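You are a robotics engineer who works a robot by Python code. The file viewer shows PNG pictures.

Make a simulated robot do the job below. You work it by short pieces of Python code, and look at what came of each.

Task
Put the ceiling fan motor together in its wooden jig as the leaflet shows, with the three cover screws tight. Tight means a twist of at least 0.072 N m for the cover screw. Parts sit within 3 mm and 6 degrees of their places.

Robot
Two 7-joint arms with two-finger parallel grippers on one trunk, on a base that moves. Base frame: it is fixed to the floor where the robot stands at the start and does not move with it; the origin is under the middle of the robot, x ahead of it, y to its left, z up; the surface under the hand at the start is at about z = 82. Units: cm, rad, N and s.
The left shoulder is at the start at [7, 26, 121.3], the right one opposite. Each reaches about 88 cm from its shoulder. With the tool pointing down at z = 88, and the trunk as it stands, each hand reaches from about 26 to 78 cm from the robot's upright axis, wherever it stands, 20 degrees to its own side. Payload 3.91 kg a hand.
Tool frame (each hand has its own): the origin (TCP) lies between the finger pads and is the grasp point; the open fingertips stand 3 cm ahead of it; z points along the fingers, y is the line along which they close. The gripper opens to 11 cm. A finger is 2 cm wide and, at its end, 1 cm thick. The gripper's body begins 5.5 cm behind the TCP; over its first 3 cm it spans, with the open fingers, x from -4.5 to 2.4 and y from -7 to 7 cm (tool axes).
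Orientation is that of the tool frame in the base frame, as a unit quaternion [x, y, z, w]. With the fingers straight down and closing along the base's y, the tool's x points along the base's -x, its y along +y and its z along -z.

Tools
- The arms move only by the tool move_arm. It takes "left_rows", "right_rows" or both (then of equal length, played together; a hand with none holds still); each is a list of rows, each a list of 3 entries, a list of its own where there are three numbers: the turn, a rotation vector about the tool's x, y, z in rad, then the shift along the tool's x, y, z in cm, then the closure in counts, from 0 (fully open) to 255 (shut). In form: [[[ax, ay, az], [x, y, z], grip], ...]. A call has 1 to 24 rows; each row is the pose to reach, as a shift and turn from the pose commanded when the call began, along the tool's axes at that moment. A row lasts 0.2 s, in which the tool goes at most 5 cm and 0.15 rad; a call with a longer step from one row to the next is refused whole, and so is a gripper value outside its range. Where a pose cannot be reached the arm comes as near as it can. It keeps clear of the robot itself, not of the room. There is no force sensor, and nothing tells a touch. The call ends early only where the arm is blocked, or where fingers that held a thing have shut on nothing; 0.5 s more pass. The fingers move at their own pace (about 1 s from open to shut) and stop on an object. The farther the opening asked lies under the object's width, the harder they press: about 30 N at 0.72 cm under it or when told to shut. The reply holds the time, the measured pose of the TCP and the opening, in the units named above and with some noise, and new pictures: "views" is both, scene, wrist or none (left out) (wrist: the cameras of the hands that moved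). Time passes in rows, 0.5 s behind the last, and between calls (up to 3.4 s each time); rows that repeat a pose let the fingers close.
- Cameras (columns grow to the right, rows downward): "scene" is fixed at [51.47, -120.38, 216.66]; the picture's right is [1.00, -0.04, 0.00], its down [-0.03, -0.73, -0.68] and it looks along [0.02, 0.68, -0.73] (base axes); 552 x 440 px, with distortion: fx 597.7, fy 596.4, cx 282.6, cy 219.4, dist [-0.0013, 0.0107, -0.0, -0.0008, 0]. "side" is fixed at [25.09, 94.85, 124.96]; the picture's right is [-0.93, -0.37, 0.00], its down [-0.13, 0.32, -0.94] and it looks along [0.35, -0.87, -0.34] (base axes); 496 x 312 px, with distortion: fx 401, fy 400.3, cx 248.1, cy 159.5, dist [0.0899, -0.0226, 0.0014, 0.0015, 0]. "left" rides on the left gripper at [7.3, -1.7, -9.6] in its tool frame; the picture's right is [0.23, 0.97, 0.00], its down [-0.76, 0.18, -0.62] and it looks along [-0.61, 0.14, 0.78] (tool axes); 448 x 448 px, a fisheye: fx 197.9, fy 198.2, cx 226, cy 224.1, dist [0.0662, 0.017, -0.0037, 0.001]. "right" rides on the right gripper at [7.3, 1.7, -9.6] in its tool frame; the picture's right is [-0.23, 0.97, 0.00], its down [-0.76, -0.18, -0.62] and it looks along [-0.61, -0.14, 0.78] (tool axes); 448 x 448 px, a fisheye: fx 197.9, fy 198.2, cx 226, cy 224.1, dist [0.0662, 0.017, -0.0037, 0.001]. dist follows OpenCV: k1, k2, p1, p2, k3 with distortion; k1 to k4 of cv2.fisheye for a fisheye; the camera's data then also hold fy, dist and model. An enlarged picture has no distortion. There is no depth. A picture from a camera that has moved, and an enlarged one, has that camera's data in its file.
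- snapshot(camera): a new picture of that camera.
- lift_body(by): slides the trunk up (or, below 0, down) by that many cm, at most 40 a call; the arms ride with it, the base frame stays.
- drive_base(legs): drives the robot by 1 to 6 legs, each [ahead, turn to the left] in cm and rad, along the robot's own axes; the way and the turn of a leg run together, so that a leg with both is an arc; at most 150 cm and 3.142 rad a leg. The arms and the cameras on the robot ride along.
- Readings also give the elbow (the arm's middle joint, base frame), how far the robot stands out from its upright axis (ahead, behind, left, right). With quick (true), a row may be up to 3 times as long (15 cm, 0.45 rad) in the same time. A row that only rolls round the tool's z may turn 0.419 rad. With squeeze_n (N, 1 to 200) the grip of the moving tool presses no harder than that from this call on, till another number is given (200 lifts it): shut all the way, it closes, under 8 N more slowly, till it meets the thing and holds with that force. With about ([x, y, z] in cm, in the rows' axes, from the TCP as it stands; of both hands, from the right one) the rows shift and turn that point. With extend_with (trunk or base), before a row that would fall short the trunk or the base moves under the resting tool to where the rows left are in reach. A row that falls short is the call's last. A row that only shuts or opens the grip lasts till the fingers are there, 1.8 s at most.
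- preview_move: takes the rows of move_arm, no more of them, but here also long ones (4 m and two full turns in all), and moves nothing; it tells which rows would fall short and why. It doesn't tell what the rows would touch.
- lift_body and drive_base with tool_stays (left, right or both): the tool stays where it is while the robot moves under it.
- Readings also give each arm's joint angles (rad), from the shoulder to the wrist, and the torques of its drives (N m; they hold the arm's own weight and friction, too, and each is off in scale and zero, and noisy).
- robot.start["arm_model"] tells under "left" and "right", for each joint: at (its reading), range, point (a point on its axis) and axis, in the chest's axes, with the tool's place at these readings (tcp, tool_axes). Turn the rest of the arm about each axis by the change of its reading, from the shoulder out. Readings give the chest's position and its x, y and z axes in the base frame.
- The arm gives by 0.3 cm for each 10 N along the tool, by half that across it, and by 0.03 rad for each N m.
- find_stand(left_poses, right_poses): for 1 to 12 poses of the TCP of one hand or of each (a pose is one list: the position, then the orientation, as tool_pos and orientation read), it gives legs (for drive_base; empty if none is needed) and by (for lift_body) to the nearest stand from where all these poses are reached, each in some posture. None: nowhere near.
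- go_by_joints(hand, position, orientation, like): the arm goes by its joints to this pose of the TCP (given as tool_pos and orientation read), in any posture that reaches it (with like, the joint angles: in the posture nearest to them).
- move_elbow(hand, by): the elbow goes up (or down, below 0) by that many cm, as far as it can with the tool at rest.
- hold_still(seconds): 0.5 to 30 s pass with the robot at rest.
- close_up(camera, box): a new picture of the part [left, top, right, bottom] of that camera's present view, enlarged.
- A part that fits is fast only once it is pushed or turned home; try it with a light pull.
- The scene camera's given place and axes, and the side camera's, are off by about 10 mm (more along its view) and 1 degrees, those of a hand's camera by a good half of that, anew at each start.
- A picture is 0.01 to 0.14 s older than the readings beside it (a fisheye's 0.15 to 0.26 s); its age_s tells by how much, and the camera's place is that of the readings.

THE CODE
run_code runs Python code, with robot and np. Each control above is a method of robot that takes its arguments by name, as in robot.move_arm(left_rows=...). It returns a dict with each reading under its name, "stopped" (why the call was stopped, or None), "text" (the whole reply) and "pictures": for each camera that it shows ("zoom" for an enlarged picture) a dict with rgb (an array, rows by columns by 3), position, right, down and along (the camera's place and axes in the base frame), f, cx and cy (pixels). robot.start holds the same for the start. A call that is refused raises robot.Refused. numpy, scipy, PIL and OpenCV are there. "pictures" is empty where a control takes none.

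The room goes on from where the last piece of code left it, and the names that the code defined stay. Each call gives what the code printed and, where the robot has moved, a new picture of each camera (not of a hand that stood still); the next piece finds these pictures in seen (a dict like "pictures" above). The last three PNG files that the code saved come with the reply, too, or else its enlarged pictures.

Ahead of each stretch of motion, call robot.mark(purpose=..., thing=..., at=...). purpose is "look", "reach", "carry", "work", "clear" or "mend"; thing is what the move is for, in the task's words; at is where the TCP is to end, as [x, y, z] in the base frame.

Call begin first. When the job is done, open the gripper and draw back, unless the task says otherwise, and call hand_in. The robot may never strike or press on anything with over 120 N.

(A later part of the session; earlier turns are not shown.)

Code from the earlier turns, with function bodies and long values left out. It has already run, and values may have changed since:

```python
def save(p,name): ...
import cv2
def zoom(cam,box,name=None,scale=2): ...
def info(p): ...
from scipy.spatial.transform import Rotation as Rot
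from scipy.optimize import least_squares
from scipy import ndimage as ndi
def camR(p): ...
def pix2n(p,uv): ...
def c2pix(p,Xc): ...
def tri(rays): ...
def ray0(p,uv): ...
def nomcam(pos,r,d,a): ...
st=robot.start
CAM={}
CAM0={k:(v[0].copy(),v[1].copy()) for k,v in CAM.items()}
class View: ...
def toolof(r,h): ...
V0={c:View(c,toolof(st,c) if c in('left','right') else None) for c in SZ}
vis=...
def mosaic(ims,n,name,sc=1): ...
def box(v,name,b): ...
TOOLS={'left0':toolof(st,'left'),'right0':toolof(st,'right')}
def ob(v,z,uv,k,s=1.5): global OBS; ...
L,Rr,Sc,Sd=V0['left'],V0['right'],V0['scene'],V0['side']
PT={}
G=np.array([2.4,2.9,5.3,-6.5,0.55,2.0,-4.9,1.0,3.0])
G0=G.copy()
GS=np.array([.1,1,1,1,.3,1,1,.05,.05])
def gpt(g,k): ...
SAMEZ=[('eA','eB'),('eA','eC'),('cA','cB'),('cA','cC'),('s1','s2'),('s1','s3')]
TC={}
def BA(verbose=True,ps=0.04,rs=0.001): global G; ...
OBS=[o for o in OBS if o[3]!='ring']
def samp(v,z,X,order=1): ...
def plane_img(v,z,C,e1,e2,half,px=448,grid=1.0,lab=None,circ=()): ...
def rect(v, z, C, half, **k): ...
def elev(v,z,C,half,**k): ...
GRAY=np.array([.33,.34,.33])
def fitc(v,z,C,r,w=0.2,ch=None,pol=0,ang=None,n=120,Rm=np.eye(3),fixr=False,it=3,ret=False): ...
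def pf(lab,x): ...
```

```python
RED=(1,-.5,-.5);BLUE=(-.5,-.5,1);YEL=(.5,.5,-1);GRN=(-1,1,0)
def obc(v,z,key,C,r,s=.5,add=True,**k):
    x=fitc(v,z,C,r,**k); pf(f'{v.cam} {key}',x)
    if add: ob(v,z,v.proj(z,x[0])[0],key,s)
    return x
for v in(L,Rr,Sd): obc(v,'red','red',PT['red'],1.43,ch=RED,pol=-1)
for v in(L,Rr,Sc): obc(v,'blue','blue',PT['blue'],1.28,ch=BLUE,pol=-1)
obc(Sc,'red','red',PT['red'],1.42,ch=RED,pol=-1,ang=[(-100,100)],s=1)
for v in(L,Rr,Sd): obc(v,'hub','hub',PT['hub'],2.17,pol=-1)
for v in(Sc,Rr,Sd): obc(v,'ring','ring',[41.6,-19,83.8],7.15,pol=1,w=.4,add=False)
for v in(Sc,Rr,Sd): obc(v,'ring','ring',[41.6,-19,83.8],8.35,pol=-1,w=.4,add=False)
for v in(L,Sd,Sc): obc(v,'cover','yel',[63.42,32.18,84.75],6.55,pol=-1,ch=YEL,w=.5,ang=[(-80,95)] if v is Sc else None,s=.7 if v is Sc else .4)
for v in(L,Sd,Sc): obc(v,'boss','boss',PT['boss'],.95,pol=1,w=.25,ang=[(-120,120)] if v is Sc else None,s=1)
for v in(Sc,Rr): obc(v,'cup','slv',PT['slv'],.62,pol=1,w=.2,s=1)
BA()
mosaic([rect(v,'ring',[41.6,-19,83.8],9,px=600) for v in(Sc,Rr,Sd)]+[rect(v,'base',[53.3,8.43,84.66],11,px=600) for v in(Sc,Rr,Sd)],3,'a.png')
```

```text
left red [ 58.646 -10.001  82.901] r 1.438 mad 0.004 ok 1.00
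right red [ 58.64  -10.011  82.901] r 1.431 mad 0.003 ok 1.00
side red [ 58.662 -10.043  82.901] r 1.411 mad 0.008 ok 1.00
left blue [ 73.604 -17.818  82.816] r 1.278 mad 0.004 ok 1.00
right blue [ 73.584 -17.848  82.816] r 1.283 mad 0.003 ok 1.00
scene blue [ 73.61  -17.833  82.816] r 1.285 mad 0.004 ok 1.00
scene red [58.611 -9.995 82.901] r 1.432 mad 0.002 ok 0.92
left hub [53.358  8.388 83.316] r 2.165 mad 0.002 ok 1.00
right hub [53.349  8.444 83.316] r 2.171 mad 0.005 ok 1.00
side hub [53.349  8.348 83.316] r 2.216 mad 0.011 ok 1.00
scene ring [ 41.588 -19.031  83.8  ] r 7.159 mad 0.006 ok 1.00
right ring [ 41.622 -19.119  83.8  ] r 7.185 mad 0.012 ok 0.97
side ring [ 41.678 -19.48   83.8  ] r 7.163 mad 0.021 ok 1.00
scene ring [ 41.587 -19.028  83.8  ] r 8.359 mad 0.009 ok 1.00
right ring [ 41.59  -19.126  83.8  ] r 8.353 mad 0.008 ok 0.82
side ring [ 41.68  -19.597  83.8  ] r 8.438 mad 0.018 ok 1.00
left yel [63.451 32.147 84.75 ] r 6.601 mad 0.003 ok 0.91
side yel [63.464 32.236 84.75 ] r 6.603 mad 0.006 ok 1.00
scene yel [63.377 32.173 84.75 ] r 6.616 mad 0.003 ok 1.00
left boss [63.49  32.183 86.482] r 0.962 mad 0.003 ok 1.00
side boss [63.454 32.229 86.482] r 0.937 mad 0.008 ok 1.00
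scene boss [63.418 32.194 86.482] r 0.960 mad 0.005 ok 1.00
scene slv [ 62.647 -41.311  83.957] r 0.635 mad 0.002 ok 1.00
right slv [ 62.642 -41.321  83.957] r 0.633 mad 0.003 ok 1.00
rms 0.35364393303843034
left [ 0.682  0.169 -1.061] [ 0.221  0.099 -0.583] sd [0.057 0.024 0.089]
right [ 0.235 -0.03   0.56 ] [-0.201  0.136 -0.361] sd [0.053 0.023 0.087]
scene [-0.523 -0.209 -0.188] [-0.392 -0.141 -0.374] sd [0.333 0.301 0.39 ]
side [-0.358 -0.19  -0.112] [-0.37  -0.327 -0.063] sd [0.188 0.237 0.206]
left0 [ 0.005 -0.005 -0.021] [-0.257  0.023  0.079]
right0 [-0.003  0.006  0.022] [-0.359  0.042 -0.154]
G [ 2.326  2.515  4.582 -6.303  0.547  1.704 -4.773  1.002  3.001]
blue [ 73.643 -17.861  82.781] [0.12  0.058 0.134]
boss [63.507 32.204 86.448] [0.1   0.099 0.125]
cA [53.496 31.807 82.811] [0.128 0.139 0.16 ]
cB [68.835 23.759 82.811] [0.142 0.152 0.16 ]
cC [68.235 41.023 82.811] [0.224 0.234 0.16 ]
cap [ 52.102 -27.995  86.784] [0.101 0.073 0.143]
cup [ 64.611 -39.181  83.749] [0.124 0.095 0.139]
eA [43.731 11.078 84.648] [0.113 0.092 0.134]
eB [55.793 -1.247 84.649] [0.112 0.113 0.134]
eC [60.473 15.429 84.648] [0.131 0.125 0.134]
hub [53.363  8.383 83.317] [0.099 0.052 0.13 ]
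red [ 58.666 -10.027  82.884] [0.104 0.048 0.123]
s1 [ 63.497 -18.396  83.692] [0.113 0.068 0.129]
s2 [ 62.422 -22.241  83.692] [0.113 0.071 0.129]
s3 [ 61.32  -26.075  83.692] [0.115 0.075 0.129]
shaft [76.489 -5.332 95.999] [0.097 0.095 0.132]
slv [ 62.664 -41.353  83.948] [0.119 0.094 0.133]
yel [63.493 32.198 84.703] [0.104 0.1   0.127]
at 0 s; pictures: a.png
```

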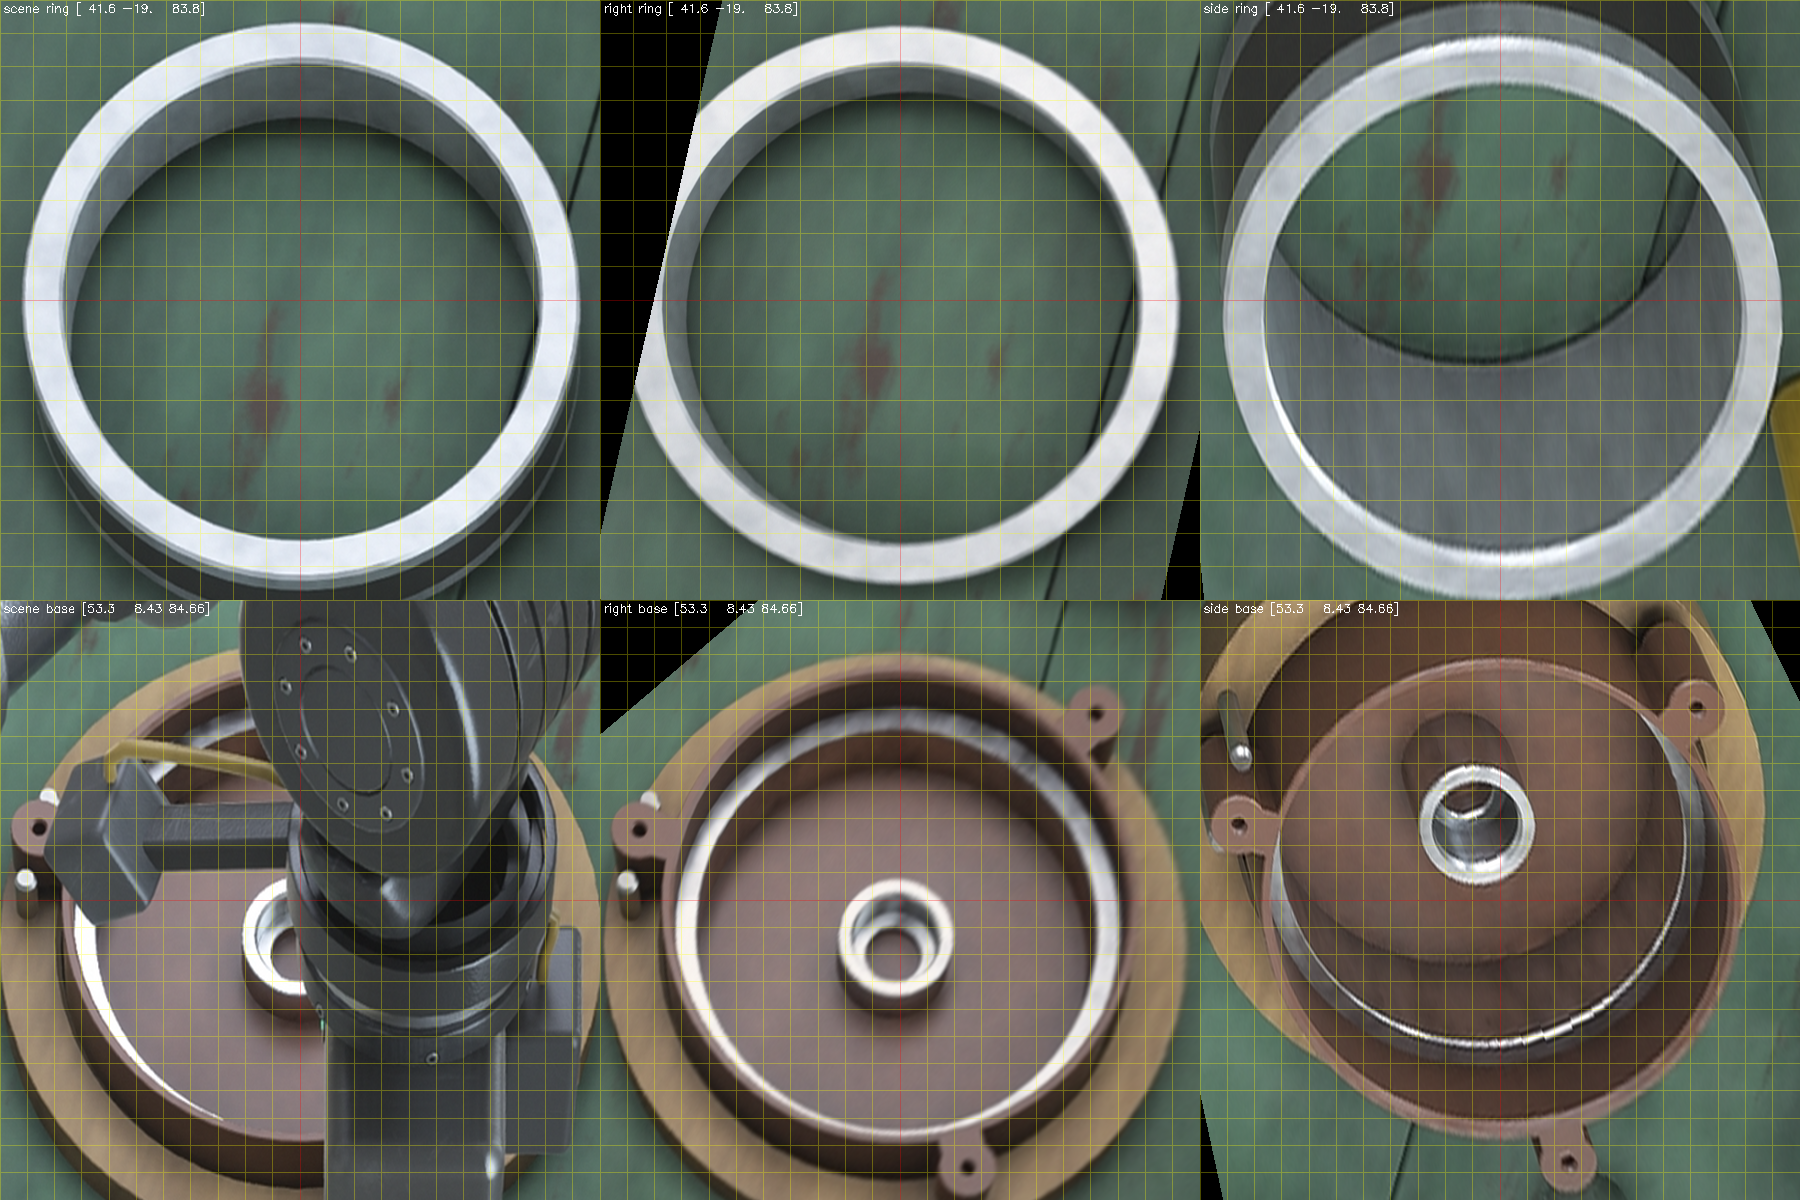

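```python
R0=np.diag([-1.,1,-1])
def ori(yaw,tilt=0): return Rot.from_euler('z',yaw,degrees=True).as_matrix()@R0@Rot.from_euler('y',tilt,degrees=True).as_matrix()
def quat(R): return Rot.from_matrix(R).as_quat().tolist()
AM=st['arm_model']; CHEST=[np.array([0,0,121.33]),np.eye(3)]
def fk(h,q,full=False):
    m=AM[h]; R=np.eye(3);t=np.zeros(3);pts=[]
    for i in range(7):
        p=np.array(m['point'][i]);a=np.array(m['axis'][i]);a=a/np.linalg.norm(a)
        pts.append(CHEST[0]+CHEST[1]@(R@p+t)); Ri=Rot.from_rotvec(a*(q[i]-m['at'][i])).as_matrix()
        t=R@(p-Ri@p)+t; R=R@Ri
    P=CHEST[0]+CHEST[1]@(R@np.array(m['tcp'])+t); RR=CHEST[1]@R@np.array(m['tool_axes']).T
    return (P,RR,np.array(pts)) if full else (P,RR)
def ik(h,P,R,q0,w=.3):
    lo,hi=np.array(AM[h]['range']).T; q0=np.clip(q0,lo+.002,hi-.002)
    def f(q):
        p,r=fk(h,q); return np.r_[p-P,30*Rot.from_matrix(R.T@r).as_rotvec(),w*(q-q0)]
    s=least_squares(f,q0,bounds=(lo,hi)); return s.x,np.linalg.norm(s.fun[:6])
CMD={h:(fk(h,AM[h]['at'])[0],R0.copy()) for h in('left','right')}; GRIP={'left':0,'right':0}
print(CMD)
def row(h,P,R,g):
    p,r=CMD[h]; return [Rot.from_matrix(r.T@R).as_rotvec().tolist(),(r.T@(np.array(P)-p)).tolist(),int(round(g))]
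def cnt(w): return float(np.clip(255*(1-w/11),0,255))
def prev(**k):
    r=robot.preview_move(**{h+'_rows':[row(h,*x) for x in v] for h,v in k.items()}); print(r['text']); return r
print(robot.find_stand(right_poses=[[76.5,-5.3,95]+quat(ori(90)),[76.5,-5.3,102]+quat(ori(90)),[73.6,-17.9,85.3]+quat(ori(90)),[41.6,-27,85.8]+quat(ori(0)),[60.5,15.4,104]+quat(ori(130)),[43.7,11,104]+quat(ori(130))],left_poses=[[63,55.5,85]+quat(ori(-15))])['text'])
r=prev(left=[([41.6,-11.4,86],ori(0),160),([41.6,-11.4,92],ori(0),255),([53.35,16.2,92],ori(0),255),([53.35,16.2,87.7],ori(0),255)],right=[([41.6,-26.95,86],ori(0),160),([41.6,-26.95,92],ori(0),255),([53.35,.65,92],ori(0),255),([53.35,.65,87.7],ori(0),255)])
print(r.keys())
prev(right=[([73.6,-17.9,85.3],ori(90),0),([76.5,-5.3,95],ori(90),0)])
# table edges
for uv in [(165,343),(263,112),(385,396)]: print(Sc.onz('full',uv,81.8))
def overlay(v,z,circs,sc=2,pts=(),lines=()):
    im=cv2.resize(v.z[z]['rgb'],None,fx=sc,fy=sc,interpolation=cv2.INTER_CUBIC); t=np.linspace(0,2*np.pi,90)
    for c in circs:
        C,r=np.array(c[0],float),c[1]; Rm=c[2] if len(c)>2 else np.eye(3)
        for u in (v.proj(z,C+np.c_[r*np.cos(t),r*np.sin(t),0*t]@Rm.T)+.5)*sc-.5:
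            if np.abs(u).max()<5000: cv2.circle(im,(int(u[0]*16),int(u[1]*16)),10,(0,255,0),-1,cv2.LINE_AA,4)
    for X in pts:
        u=(v.proj(z,X)[0]+.5)*sc-.5; cv2.drawMarker(im,(int(round(u[0])),int(round(u[1]))),(255,0,255),cv2.MARKER_CROSS,12,1)
    for A,B in lines:
        u=((v.proj(z,np.array([A,B]))+.5)*sc-.5)*16; cv2.line(im,tuple(int(x) for x in u[0]),tuple(int(x) for x in u[1]),(0,255,255),1,cv2.LINE_AA,4)
    return im
J=np.array([53.35,8.40])
cs=[([*J,83.3],2.17),([*J,82.2],2.2),([*J,82.6],1.62),([*J,82.6],1.15),([*J,83.2],1.62)]
cb=[([*J,84.65],8.8),([*J,84.6],8.45),([*J,83.7],8.45),([*J,83.7],7.6),([*J,82.2],7.6)]
mosaic([overlay(Sd,'hub',cs),overlay(Rr,'hub',cs),overlay(Sd,'base',cb),overlay(L,'base',cb)],2,'a.png')
```

```text
{'left': (array([ 59.04,  14.25, 106.9 ]), array([[-1.,  0.,  0.],
       [ 0.,  1.,  0.],
       [ 0.,  0., -1.]])), 'right': (array([ 55.7 , -28.37, 110.88]), array([[-1.,  0.,  0.],
       [ 0.,  1.,  0.],
       [ 0.,  0., -1.]]))}
legs: [[0.0, 0.785], [21.21, 0.0], [0.0, -0.785]]
by: 0.0
left hand would fall short: row 1, 2, 3 (row 1: joint 5, 7 at its end (1 is at the shoulder); short by 22.2 cm and 0.0 rad; another posture of the arm reaches the last pose; with extend_with the robot looks for a place from which the rows are in reach)
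right hand would fall short: row 2, 3 (row 2: joint 5, 7 at its end (1 is at the shoulder); short by 0.9 cm and 0.0 rad; another posture of the arm reaches the last pose; with extend_with the robot looks for a place from which the rows are in reach)
dict_keys(['stopped', 'text', 'left hand would fall short', 'right hand would fall short', 'pictures'])
right hand would fall short: row 1, 2 (row 1: joint 3 at its end (1 is at the shoulder); short by 5.0 cm and 0.244 rad; no clear posture reaches the last pose from here; it does with the base 10.0 cm ahead and 0.0 to the left; it does with the tool turned by [0.0, -0.524, 0.0] rad about the base axes; with extend_with the robot looks for a place from which the rows are in reach)
[ 23.392 -38.802  81.8  ]
[49.208 57.853 81.8  ]
[ 77.891 -54.931  81.8  ]
at 0 s; pictures: scene, side, a.png
```

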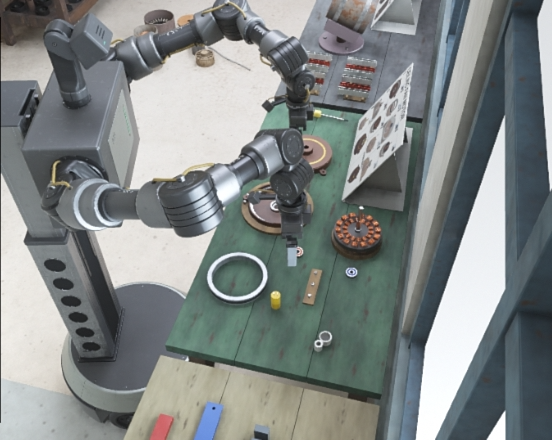

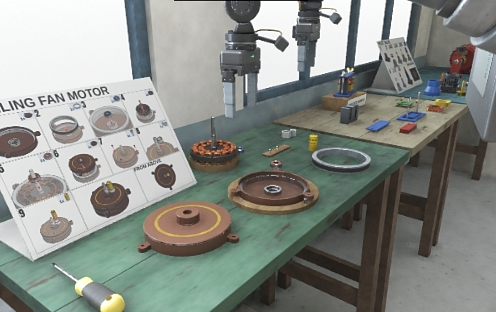

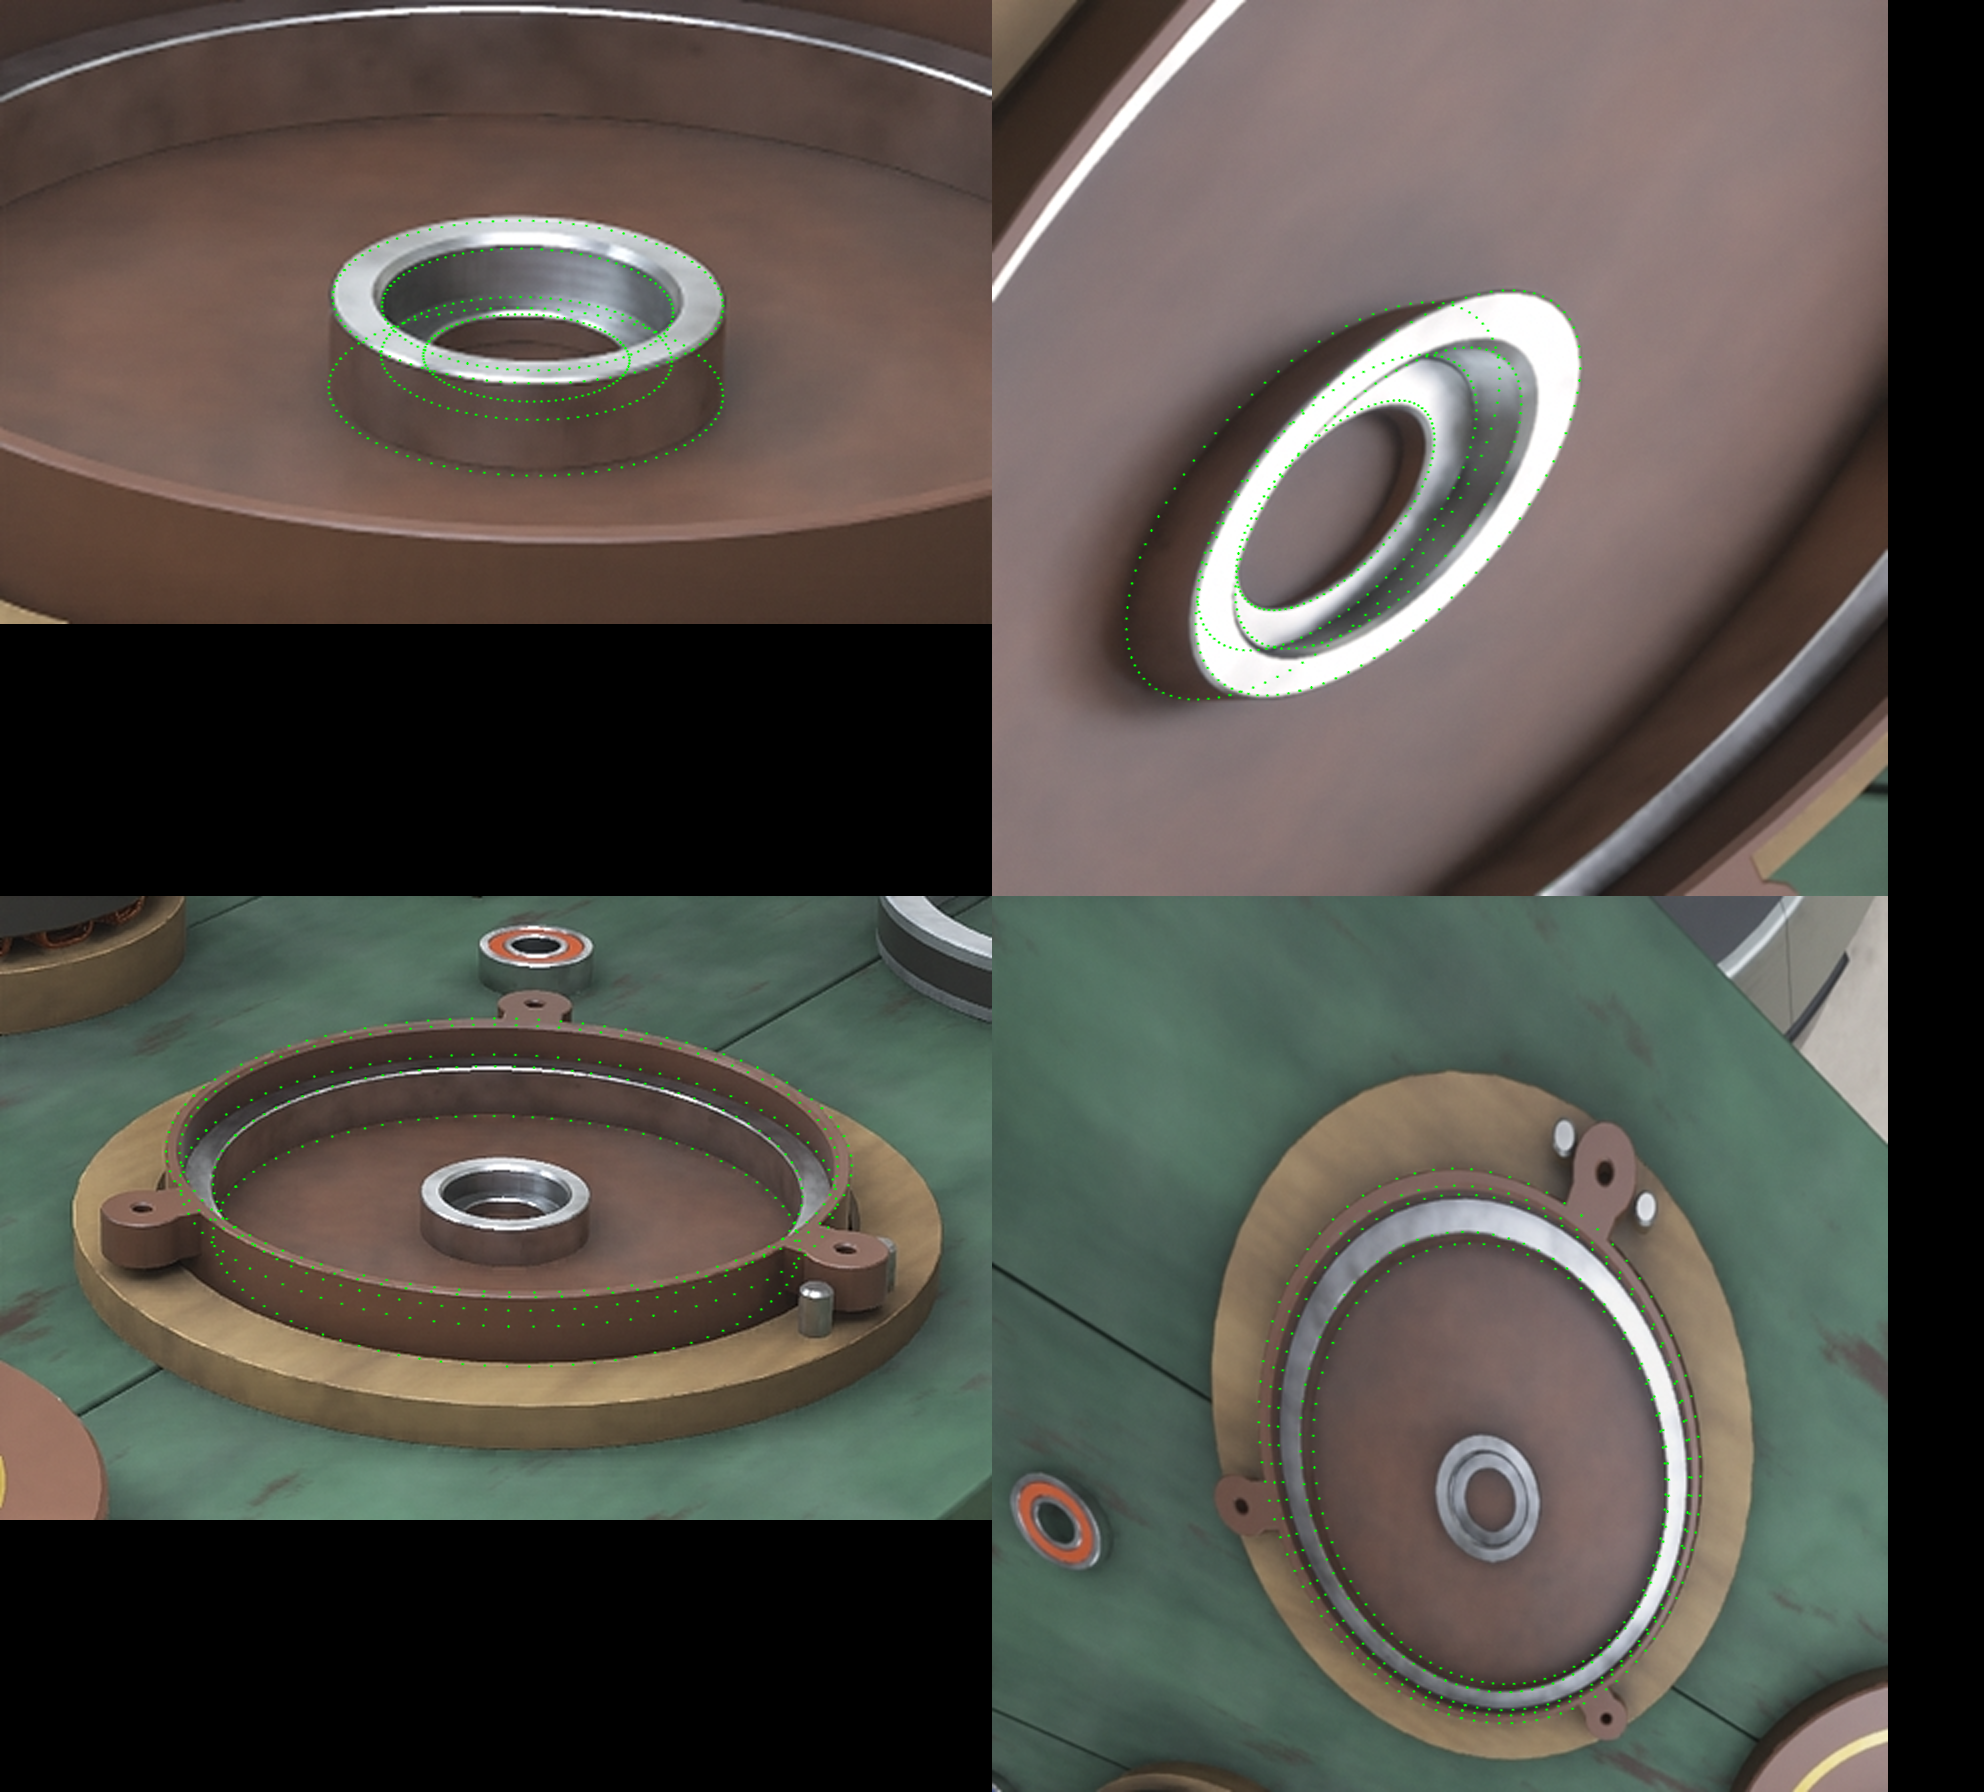

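```python
def fkf(h):
    m=AM[h];P=np.array(m['point']);A=np.array(m['axis']);A/=np.linalg.norm(A,axis=1)[:,None];at=np.array(m['at'])
    K=np.array([[[0,-a[2],a[1]],[a[2],0,-a[0]],[-a[1],a[0],0]] for a in A]);K2=K@K;tcp=np.array(m['tcp']);TA=np.array(m['tool_axes']).T
    def f(q):
        R=np.eye(3);t=np.zeros(3);pts=[];ax=[]
        for i in range(7):
            pts.append(R@P[i]+t);ax.append(R@A[i]);d=q[i]-at[i];Ri=np.eye(3)+np.sin(d)*K[i]+(1-np.cos(d))*K2[i]
            t=R@(P[i]-Ri@P[i])+t;R=R@Ri
        return CHEST[0]+CHEST[1]@(R@tcp+t),CHEST[1]@R@TA,CHEST[0]+np.array(pts)@CHEST[1].T,np.array(ax)@CHEST[1].T
    return f
FK={h:fkf(h) for h in AM}
def fk(h,q): return FK[h](q)[:2]
def ikc(h,P,R,q0=None):
    lo,hi=np.array(AM[h]['range']).T; mid=np.array([1.2,.6,-1.3,1.2,-.8,0,0.]); best=None
    for q7 in(2,0,-2):
        q=mid.copy();q[6]=q7
        def f(q):
            p,r=fk(h,q); return np.r_[p-P,30*Rot.from_matrix(R.T@r).as_rotvec(),.02*(q-mid),1*np.maximum(0,.25-np.minimum(q-lo,hi-q))]
        s=least_squares(f,q,bounds=(lo,hi),max_nfev=60)
        if best is None or s.cost<best.cost: best=s
        if np.linalg.norm(s.fun[:6])<.02: break
    return best.x,np.linalg.norm(best.fun[:6])
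keys=[('right','ring',[41.6,-26.95,86],ori(20)),('right','ring2',[53.35,.65,90],ori(20)),('right','blue',[73.6,-17.9,85.3],ori(90)),('right','stator',[76.5,-5.3,95],ori(90)),('right','statorup',[76.5,-5.3,101],ori(90)),('right','jig',[53.35,8.4,86],ori(105)),('right','jigup',[53.35,8.4,101],ori(105)),('right','A',[43.7,11.1,104],ori(150)),('right','B',[55.8,-1.2,104],ori(150)),('right','C',[60.5,15.4,104],ori(150)),('right','C0',[60.5,15.4,89],ori(45)),('left','cover',[63.5,32.2,88],ori(-60)),('left','cover2',[53.35,8.4,103],ori(-78)),('left','drv',[65,55,85],ori(-15))]
for c in [(0,0,121.33),(8,0,121.33),(11,0,121.33),(11,0,127)]:
    CHEST[0]=np.array(c,float); print(c)
    for h,n,P,R in keys:
        q,e=ikc(h,np.array(P),R); print('  ',h,n,np.round(q,2),'err %.2f'%e,'elbow',FK[h](q)[2][3].round(0))
CHEST[0]=np.array([0,0,121.33])
a=zoom('scene',[40,230,260,440],'a.png');b=zoom('side',[200,150,496,312],'b.png')
```

```text
(0, 0, 121.33)
   right ring [ 1.6   0.7  -1.99  2.14 -1.22 -0.19  2.62] err 0.00 elbow [ 38. -48. 121.]
   right ring2 [ 1.67 -0.08 -1.95  1.33 -1.22  0.19  2.65] err 0.00 elbow [ 44. -20. 124.]
   right blue [ 1.22 -0.11 -0.04  0.21 -0.   -1.44 -1.45] err 0.14 elbow [ 43. -22. 111.]
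   right stator [ 1.38 -0.28 -0.06  0.18 -0.   -1.51 -1.28] err 3.24 elbow [ 43. -15. 117.]
   right statorup [ 1.46 -0.29 -0.03  0.18 -0.   -1.6  -1.28] err 2.93 elbow [ 43. -15. 121.]
   right jig [ 1.55 -0.32 -1.97  0.96 -1.24  0.2   1.06] err 0.01 elbow [ 42. -11. 119.]
   right jigup [ 1.91 -0.3  -1.98  1.14 -1.23  0.51  1.2 ] err 0.01 elbow [ 41. -12. 132.]
   right A [ 2.01 -0.29 -1.82  1.49 -1.23  0.45  0.75] err 0.01 elbow [ 39. -12. 136.]
   right B [ 1.99 -0.06 -2.    1.34 -1.22  0.51  0.35] err 0.00 elbow [ 42. -21. 135.]
   right C [ 1.97 -0.4  -2.18  0.9  -1.    0.72  0.41] err 5.39 elbow [ 39.  -9. 133.]
   right C0 [ 1.59 -0.4  -2.01  0.73 -1.15  0.32  2.01] err 5.73 elbow [ 41.  -9. 121.]
   left cover [ 1.62  0.46 -2.01  1.08 -1.22  0.23  1.18] err 0.00 elbow [ 42.  40. 122.]
   left cover2 [ 1.98  0.16 -1.97  1.63 -1.22  0.39  1.67] err 0.00 elbow [ 42.  29. 135.]
   left drv [ 1.46  0.45 -2.57  0.33 -0.91  0.89  1.57] err 0.80 elbow [ 41.  41. 115.]
(8, 0, 121.33)
   right ring [ 1.75  0.62 -2.33  2.41 -1.   -0.35  2.85] err 0.01 elbow [ 47. -46. 125.]
   right ring2 [ 1.65 -0.03 -1.86  1.68 -1.27  0.05  2.93] err 0.01 elbow [ 53. -22. 123.]
   right blue [ 1.54  0.12 -2.01  0.82 -1.22  0.27  0.76] err 0.00 elbow [ 53. -28. 119.]
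   right stator [ 1.33 -0.22  0.02  0.28 -1.08 -1.65 -0.28] err 0.00 elbow [ 52. -18. 116.]
   right statorup [ 1.43 -0.23  0.17  0.23 -1.15 -1.79 -0.23] err 0.00 elbow [ 52. -18. 119.]
   right jig [ 1.57 -0.25 -1.91  1.38 -1.23  0.06  1.38] err 0.00 elbow [ 51. -14. 120.]
   right jigup [ 1.93 -0.22 -1.85  1.52 -1.22  0.37  1.5 ] err 0.00 elbow [ 49. -15. 133.]
   right A [ 2.02 -0.29 -1.7   1.76 -1.22  0.38  1.04] err 0.01 elbow [ 47. -12. 136.]
   right B [ 2.01  0.02 -1.88  1.72 -1.22  0.39  0.65] err 0.00 elbow [ 50. -24. 136.]
   right C [ 1.92 -0.4  -1.86  0.99 -1.32  0.49  0.38] err 2.34 elbow [ 47.  -8. 132.]
   right C0 [ 1.5  -0.4  -1.71  0.84 -1.39  0.02  2.03] err 2.53 elbow [ 48.  -8. 119.]
   left cover [ 1.65  0.65 -1.97  1.56 -1.22  0.07  1.43] err 0.00 elbow [ 47.  47. 123.]
   left cover2 [ 2.    0.21 -1.87  1.97 -1.22  0.31  1.96] err 0.00 elbow [ 50.  31. 136.]
   left drv [ 1.52  0.83 -1.94  0.94 -1.22  0.21  1.46] err 0.00 elbow [ 43.  52. 119.]
(11, 0, 121.33)
   right ring [ 1.74  0.59 -2.36  2.51 -1.   -0.44  2.95] err 0.03 elbow [ 50. -45. 125.]
   right ring2 [ 2.06 -0.3  -2.46  1.87 -0.48  0.21 -3.  ] err 0.02 elbow [ 50. -13. 136.]
   right blue [ 1.55  0.21 -1.95  1.07 -1.22  0.16  0.89] err 0.00 elbow [ 56. -31. 119.]
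   right stator [ 1.76 -0.19 -2.29  0.77 -1.13  0.65  1.04] err 0.00 elbow [ 54. -17. 126.]
   right statorup [ 1.87 -0.19 -2.32  0.8  -1.16  0.76  1.04] err 0.00 elbow [ 54. -17. 130.]
   right jig [ 1.57 -0.25 -1.91  1.5  -1.24  0.02  1.49] err 0.00 elbow [ 54. -14. 120.]
   right jigup [ 1.94 -0.22 -1.81  1.64 -1.22  0.34  1.61] err 0.00 elbow [ 52. -15. 134.]
   right A [ 2.03 -0.31 -1.66  1.84 -1.22  0.36  1.14] err 0.01 elbow [ 50. -12. 137.]
   right B [ 2.01  0.03 -1.83  1.84 -1.22  0.36  0.76] err 0.00 elbow [ 53. -24. 137.]
   right C [ 1.91 -0.4  -1.79  1.07 -1.37  0.44  0.44] err 1.42 elbow [ 50.  -8. 132.]
   right C0 [ 1.48 -0.4  -1.67  0.92 -1.44 -0.03  2.11] err 1.63 elbow [ 51.  -8. 118.]
   left cover [ 1.66  0.71 -1.98  1.7  -1.22  0.02  1.51] err 0.00 elbow [ 49.  48. 123.]
   left cover2 [ 2.    0.22 -1.84  2.09 -1.22  0.28  2.07] err 0.00 elbow [ 52.  31. 136.]
   left drv [ 1.53  0.94 -1.91  1.14 -1.22  0.13  1.53] err 0.00 elbow [ 43.  55. 119.]
(11, 0, 127)
   right ring [ 1.54  0.62 -2.32  2.38 -1.   -0.54  2.82] err 0.01 elbow [ 50. -46. 124.]
   right ring2 [ 1.51 -0.04 -1.87  1.7  -1.28 -0.1   2.96] err 0.01 elbow [ 56. -22. 124.]
   right blue [ 1.4   0.18 -1.86  0.91 -1.22  0.06  0.76] err 0.00 elbow [ 55. -30. 120.]
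   right stator [ 1.64 -0.21 -2.32  0.7  -1.08  0.61  1.03] err 0.00 elbow [ 55. -16. 128.]
   right statorup [ 1.76 -0.19 -2.29  0.77 -1.13  0.66  1.04] err 0.00 elbow [ 54. -17. 132.]
   right jig [ 1.42 -0.26 -1.92  1.38 -1.24 -0.09  1.39] err 0.00 elbow [ 53. -14. 121.]
   right jigup [ 1.8  -0.23 -1.85  1.61 -1.23  0.21  1.59] err 0.00 elbow [ 53. -14. 135.]
   right A [ 1.89 -0.34 -1.73  1.83 -1.23  0.22  1.14] err 0.01 elbow [ 51. -11. 137.]
   right B [ 1.88  0.02 -1.86  1.83 -1.22  0.23  0.75] err 0.00 elbow [ 54. -24. 138.]
   right C [ 1.75 -0.4  -1.74  1.03 -1.42  0.25  0.4 ] err 1.37 elbow [ 51.  -8. 132.]
   right C0 [ 1.33 -0.4  -1.61  0.82 -1.42 -0.21  1.99] err 1.99 elbow [ 51.  -8. 119.]
   left cover [ 1.47  0.7  -1.86  1.6  -1.22 -0.09  1.42] err 0.00 elbow [ 49.  48. 123.]
   left cover2 [ 1.87  0.2  -1.88  2.07 -1.22  0.14  2.06] err 0.00 elbow [ 54.  31. 137.]
   left drv [ 1.3   0.9  -1.67  0.98 -1.22  0.03  1.41] err 0.00 elbow [ 43.  54. 120.]
at 0 s; pictures: a.png, b.png
```

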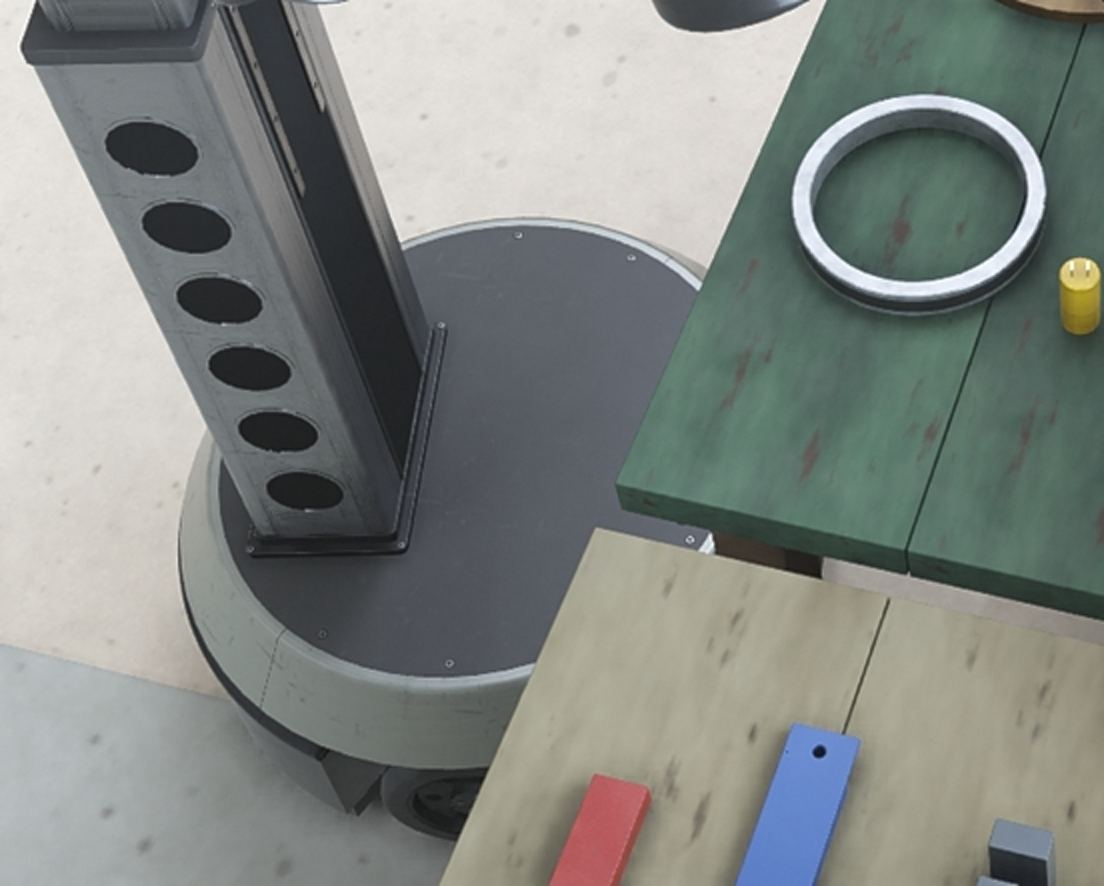

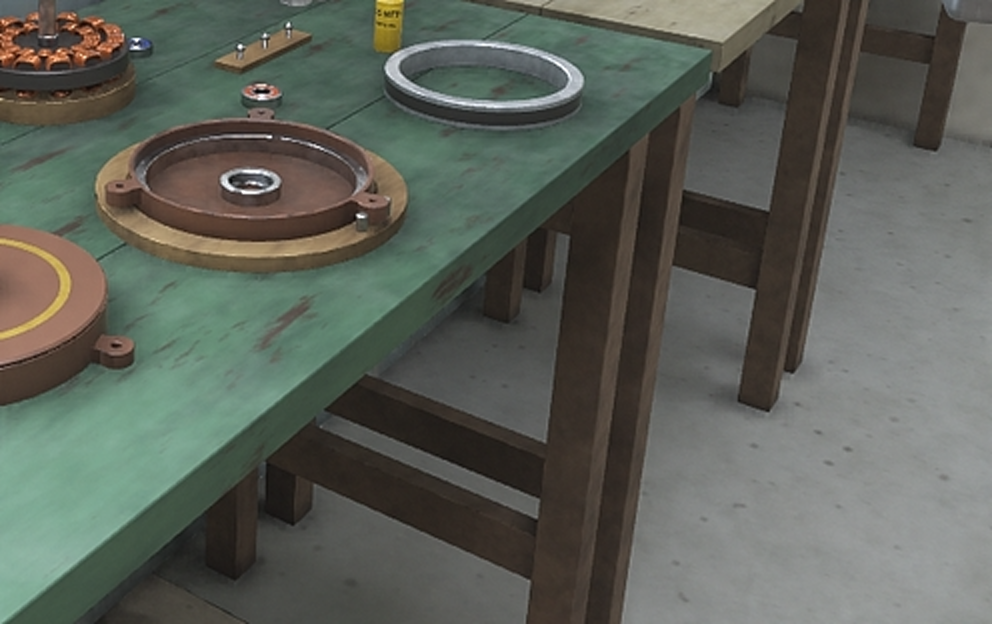

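```python
keys=[('right','ring',[48.3,-23,86],ori(60)),('right','ring90',[49.4,-19.15,86],ori(90)),('right','ring2',[61.1,8.4,88],ori(90)),('right','blue',[73.6,-17.9,85.3],ori(90)),('right','stator',[76.5,-5.3,95],ori(90)),('right','jig',[53.35,8.4,86],ori(105)),('right','jigup',[53.35,8.4,101],ori(105)),('right','A',[43.7,11.1,104],ori(150)),('right','B',[55.8,-1.2,104],ori(150)),('right','C',[60.5,15.4,104],ori(150)),('right','C0',[60.5,15.4,89],ori(225)),('right','cap',[52.1,-28,88],ori(80)),('left','cover',[63.5,32.2,88],ori(-8)),('left','cover2',[53.35,8.4,103],ori(-26)),('left','cover3',[53.35,8.4,91],ori(-26)),('left','drv',[67,54.5,85],ori(-15))]
for d,a in [(9,.2),(10,.15)]:
    CHEST[0]=np.array([d/a*np.sin(a),d/a*(1-np.cos(a)),121.33]);CHEST[1]=Rot.from_euler('z',a).as_matrix(); print(d,a,CHEST[0])
    for h,n,P,R in keys:
        q,e=ikc(h,np.array(P),R); print('  ',h,n,np.round(q,2),'err %.2f'%e,'elbow',FK[h](q)[2][3].round(0))
CHEST[0]=np.array([0,0,121.33]);CHEST[1]=np.eye(3)
print('leaflet', tri([Sc.ray('full',(343,201)),Sd.ray('full',(196,182))]), tri([Sc.ray('full',(405,143)),Sd.ray('full',(152,77))]))
print('leg',Sd.onz('full',(372,205),76))
```

```text
9 0.2 [  8.94    0.897 121.33 ]
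   right ring [ 1.76  0.8  -2.32  2.39 -1.03 -0.33  2.18] err 0.01 elbow [ 53. -43. 125.]
   right ring90 [ 1.73  0.68 -2.25  2.35 -1.05 -0.3   1.75] err 0.00 elbow [ 56. -38. 124.]
   right ring2 [ 1.63  0.02 -1.94  1.44 -1.22  0.1   1.63] err 0.00 elbow [ 58. -14. 122.]
   right blue [ 1.56  0.54 -1.93  1.29 -1.22  0.09  0.96] err 0.00 elbow [ 58. -33. 120.]
   right stator [ 1.77  0.19 -2.11  1.06 -1.22  0.41  1.09] err 0.00 elbow [ 58. -20. 127.]
   right jig [ 1.59  0.01 -1.93  1.7  -1.22 -0.03  1.62] err 0.00 elbow [ 58. -13. 121.]
   right jigup [ 1.94  0.04 -1.85  1.83 -1.22  0.29  1.74] err 0.00 elbow [ 56. -15. 134.]
   right A [ 2.01 -0.09 -1.71  2.01 -1.22  0.32  1.28] err 0.00 elbow [ 53. -10. 137.]
   right B [ 2.03  0.29 -1.89  2.01 -1.22  0.32  0.86] err 0.00 elbow [ 56. -24. 137.]
   right C [ 1.99 -0.17 -1.97  1.31 -1.22  0.52  0.64] err 0.00 elbow [ 53.  -7. 135.]
   right C0 [ 1.64 -0.18 -1.96  1.21 -1.22  0.2  -0.75] err 0.00 elbow [ 55.  -7. 123.]
   right cap [ 1.72  1.03 -2.1   2.29 -1.22 -0.19  1.57] err 0.00 elbow [ 48. -49. 123.]
   left cover [ 1.63  0.33 -1.96  1.33 -1.22  0.14  2.25] err 0.00 elbow [ 45.  44. 122.]
   left cover2 [ 1.98 -0.04 -1.84  1.76 -1.22  0.35  2.72] err 0.00 elbow [ 46.  30. 136.]
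   left cover3 [ 1.71 -0.06 -1.9   1.69 -1.22  0.09  2.67] err 0.00 elbow [ 48.  30. 125.]
   left drv [ 1.49  0.28 -2.32  0.39 -1.13  0.66  1.4 ] err 0.00 elbow [ 45.  43. 116.]
10 0.15 [  9.963   0.749 121.33 ]
   right ring [ 1.76  0.71 -2.32  2.39 -1.02 -0.33  2.2 ] err 0.01 elbow [ 54. -42. 125.]
   right ring90 [ 1.69  0.62 -2.19  2.34 -1.09 -0.29  1.76] err 0.00 elbow [ 56. -39. 124.]
   right ring2 [ 1.63 -0.05 -1.94  1.41 -1.22  0.11  1.62] err 0.00 elbow [ 57. -14. 122.]
   right blue [ 1.56  0.47 -1.93  1.27 -1.22  0.09  0.97] err 0.00 elbow [ 58. -33. 120.]
   right stator [ 1.77  0.12 -2.11  1.03 -1.22  0.43  1.09] err 0.00 elbow [ 58. -20. 127.]
   right jig [ 1.59 -0.06 -1.92  1.67 -1.22 -0.02  1.61] err 0.00 elbow [ 57. -13. 121.]
   right jigup [ 1.94 -0.03 -1.84  1.8  -1.22  0.3   1.73] err 0.00 elbow [ 55. -15. 134.]
   right A [ 2.02 -0.15 -1.69  1.98 -1.22  0.33  1.27] err 0.00 elbow [ 53. -10. 137.]
   right B [ 2.02  0.23 -1.87  1.99 -1.22  0.33  0.86] err 0.00 elbow [ 55. -24. 137.]
   right C [ 1.99 -0.24 -1.95  1.27 -1.22  0.53  0.62] err 0.00 elbow [ 52.  -7. 135.]
   right C0 [ 1.63 -0.25 -1.95  1.16 -1.23  0.21 -0.77] err 0.00 elbow [ 54.  -7. 123.]
   right cap [ 1.71  0.96 -2.08  2.28 -1.22 -0.19  1.59] err 0.00 elbow [ 49. -50. 123.]
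   left cover [ 1.63  0.44 -1.96  1.46 -1.22  0.1   2.31] err 0.00 elbow [ 46.  46. 122.]
   left cover2 [ 1.98  0.03 -1.82  1.86 -1.23  0.33  2.8 ] err 0.00 elbow [ 48.  31. 136.]
   left cover3 [ 1.71  0.   -1.9   1.8  -1.22  0.06  2.75] err 0.00 elbow [ 51.  30. 126.]
   left drv [ 1.51  0.5  -2.02  0.66 -1.22  0.34  1.39] err 0.00 elbow [ 45.  48. 118.]
leaflet (array([73.977, 10.445, 82.516]), [np.float64(0.07598893871298175), np.float64(0.07598893871297716)]) (array([ 88.401,   6.276, 108.718]), [np.float64(0.6990533564139133), np.float64(0.69905335641386)])
leg [30.801 -6.833 76.   ]
at 0 s; pictures: none, as the robot has not moved
```

```python
robot.mark(purpose='reach',thing='motor parts on the bench',at=[69.8,-18.9,110.8])
r=robot.drive_base(legs=[[10.5,0.15]]); print(r['text']); last=r
```

```text
clock: 1.9
left_tool_pos: [66.71, 23.64, 106.85]
left_orientation: [-0.076, 0.997, 0.0, 0.0]
left_opening: 11.03
left_joint angles: [1.943, 0.223, -1.859, 1.34, -1.461, 0.4, 2.658]
left_joint torques: [22.73, -1.2, 6.85, -4.46, 0.38, -0.24, 0.45]
left_elbow: [47.7, 37.97, 134.1]
right_tool_pos: [69.84, -18.97, 110.88]
right_orientation: [-0.075, 0.997, 0.0, -0.001]
right_opening: 11.0
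right_joint angles: [2.114, 0.545, -1.979, 1.578, -1.461, 0.457, 2.534]
right_joint torques: [20.68, -2.8, 7.28, -1.77, -0.01, -0.02, 0.25]
right_elbow: [53.13, -36.62, 137.7]
trunk travel left (down, up): [-72.3, 21.7]
robot x, y, heading: [10.43, 0.7, 0.147]
stands out: [64.2, 28.4, 39.1, 51.3]
chest position: [10.42, 0.7, 121.21]
chest axes: [[0.9888, 0.1494, 0.0006], [-0.1494, 0.9888, 0.0006], [-0.0005, -0.0007, 1.0]]
at 2 s; pictures: scene, right, left, side
```

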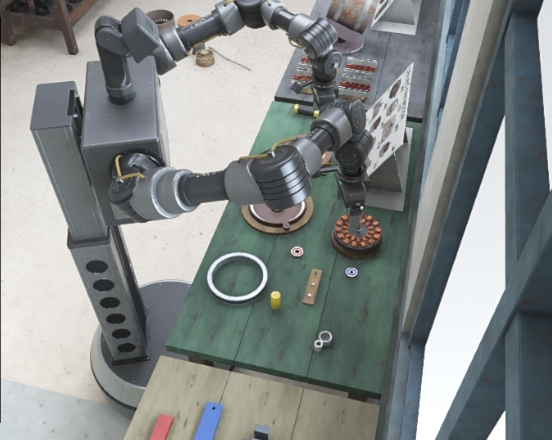

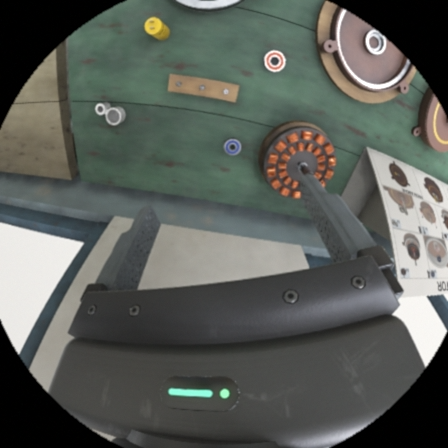

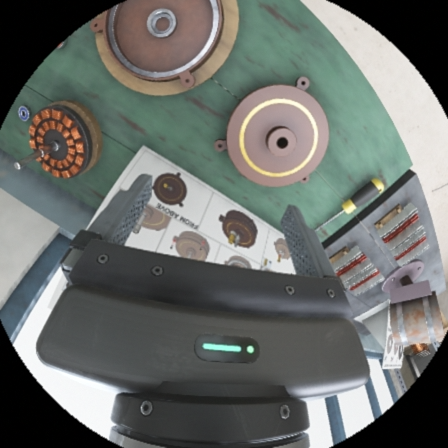

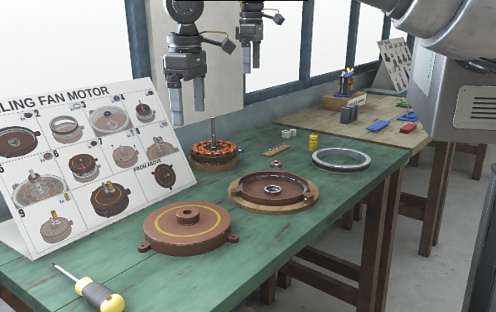

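```python
CHEST[0]=np.array([10.43,0.72,121.3]);CHEST[1]=Rot.from_euler('z',0.1503).as_matrix()
for h in('left','right'):
    p,R=fk(h,last[h+'_joint angles']); print(h,p,Rot.from_matrix(R@R0.T).as_rotvec()*1000,last[h+'_tool_pos'])
    Rt=camR(seen[h])@CAM0[h][1].T; print(' cam',np.array(seen[h]['position'])-Rt@CAM0[h][0],Rot.from_matrix(Rt@R0.T).as_rotvec()*1000)
NV=[0]
def hview(h):
    NV[0]+=1; k=f'{h}{NV[0]}'; v=View(h,toolof(last,h)); v.tk=k; v.read=toolof(last,h); return v
def fview(c):
    v=View(c); v.tk=None; return v
CIRC={'red':dict(r=1.435,ch=RED,pol=-1),'blue':dict(r=1.283,ch=BLUE,pol=-1),'hub':dict(r=2.17,pol=-1),'yel':dict(r=6.61,ch=YEL,pol=-1,w=.4),'boss':dict(r=.96,pol=1),'slv':dict(r=.634,pol=1),
 'eA':dict(r=.27,pol=1),'eB':dict(r=.27,pol=1),'eC':dict(r=.27,pol=1),'cA':dict(r=.33,pol=1),'cB':dict(r=.33,pol=1),'cC':dict(r=.33,pol=1)}
def auto(v,names,s=.6,add=True):
    if v.tk and add: TOOLS[v.tk]=v.read
    ims=[]
    for n in names:
        k=dict(CIRC[n]); r=k.pop('r'); k.setdefault('w',.25)
        if n not in v.z: v.shoot(n,PT[n],max(r*1.15,r+.6,1.3),hz=.4)
        x=obc(v,n,n,PT[n],r,s=s if r>.5 else 2,add=add,**k); print('     d',x[0]-PT[n])
        ims.append(rect(v,n,x[0],max(r*1.3,1.3),px=300,grid=0,circ=[x[1]]))
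    return ims
L1,R1=hview('left'),hview('right'); Sc1=fview('scene');Sd1=fview('side')
ims=auto(L1,['hub','blue','yel','boss','cA','cB','eC'])+auto(R1,['red','blue','hub','slv','eB'])+auto(Sc1,['red','hub','eB'])
mosaic(ims,5,'a.png')
L1.shoot('stator',[76.5,-5.3,88],8,hz=5);R1.shoot('stator',[76.5,-5.3,88],8,hz=4);R1.shoot('scr',PT['s2'],5,hz=.5);L1.shoot('drv',[70,53,83],11,hz=1);R1.shoot('cap',PT['cap'],1.6,hz=1);box(L1,'leaf',[145,160,205,215])
mosaic([L1.z['stator']['rgb'],R1.z['stator']['rgb'],R1.z['scr']['rgb'],L1.z['drv']['rgb'],R1.z['cap']['rgb'],L1.z['leaf']['rgb']],3,'b.png')
Sd1.shoot('gl',np.array(last['left_tool_pos'])+[0,0,2],7,hz=6);Sd1.shoot('gr',np.array(last['right_tool_pos'])+[0,0,2],7,hz=6);Sc1.shoot('gr',np.array(last['right_tool_pos'])+[0,-3,2],5,hz=5)
def gpts(h,w=11):
    p,R=toolof(last,h); return [p+R@gpt(G,(0,k,sx,sy,w)) for k in('b1','b2','fb','tip') for sx in(1,-1) for sy in(1,-1)]
mosaic([overlay(Sd1,'gl',[],pts=gpts('left')),overlay(Sd1,'gr',[],pts=gpts('right')),overlay(Sc1,'gr',[],pts=gpts('right'))],2,'c.png')
```

```text
left [ 66.702  23.677 106.856] [ -0.186   1.282 151.343] [66.71, 23.64, 106.85]
 cam [ 66.767  23.47  107.001] [ -0.539   1.679 150.799]
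right [ 69.834 -19.02  110.909] [  1.077  -0.877 150.28 ] [69.84, -18.97, 110.88]
 cam [ 69.866 -19.095 110.986] [  1.133  -1.048 151.674]
left hub [53.124  8.329 83.317] r 2.058 mad 0.041 ok 0.93
     d [-0.239 -0.054  0.   ]
left blue [ 73.441 -18.336  82.781] r 1.292 mad 0.006 ok 1.00
     d [-0.203 -0.475  0.   ]
left yel [63.059 32.155 84.703] r 6.695 mad 0.006 ok 0.97
     d [-0.435 -0.043  0.   ]
left boss [63.065 32.185 86.448] r 0.990 mad 0.003 ok 1.00
     d [-0.442 -0.019  0.   ]
left cA [53.259 31.857 82.811] r 0.418 mad 0.046 ok 0.99
     d [-0.238  0.05   0.   ]
left cB [68.527 23.624 82.811] r 0.387 mad 0.003 ok 1.00
     d [-0.308 -0.135  0.   ]
left eC [60.283 15.373 84.648] r 0.435 mad 0.040 ok 0.99
     d [-0.19  -0.056  0.   ]
right red [ 58.453 -10.056  82.884] r 1.547 mad 0.028 ok 0.89
     d [-0.213 -0.028  0.   ]
right blue [ 73.33  -17.949  82.781] r 1.292 mad 0.002 ok 1.00
     d [-0.313 -0.088  0.   ]
right hub [53.245  8.431 83.317] r 1.935 mad 0.031 ok 0.57
     d [-0.118  0.048  0.   ]
right slv [ 62.714 -41.311  83.948] r 0.645 mad 0.034 ok 0.94
     d [0.05  0.042 0.   ]
right eB [55.443 -1.287 84.649] r 0.308 mad 0.008 ok 0.52
     d [-0.351 -0.04   0.   ]
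scene red [ 58.659 -10.025  82.884] r 1.434 mad 0.003 ok 1.00
     d [-0.007  0.002  0.   ]
scene hub [53.399  8.403 83.317] r 2.221 mad 0.037 ok 0.94
     d [0.035 0.02  0.   ]
scene eB [55.837 -1.305 84.649] r 0.317 mad 0.004 ok 1.00
     d [ 0.044 -0.058  0.   ]
at 2 s; pictures: a.png, b.png
```

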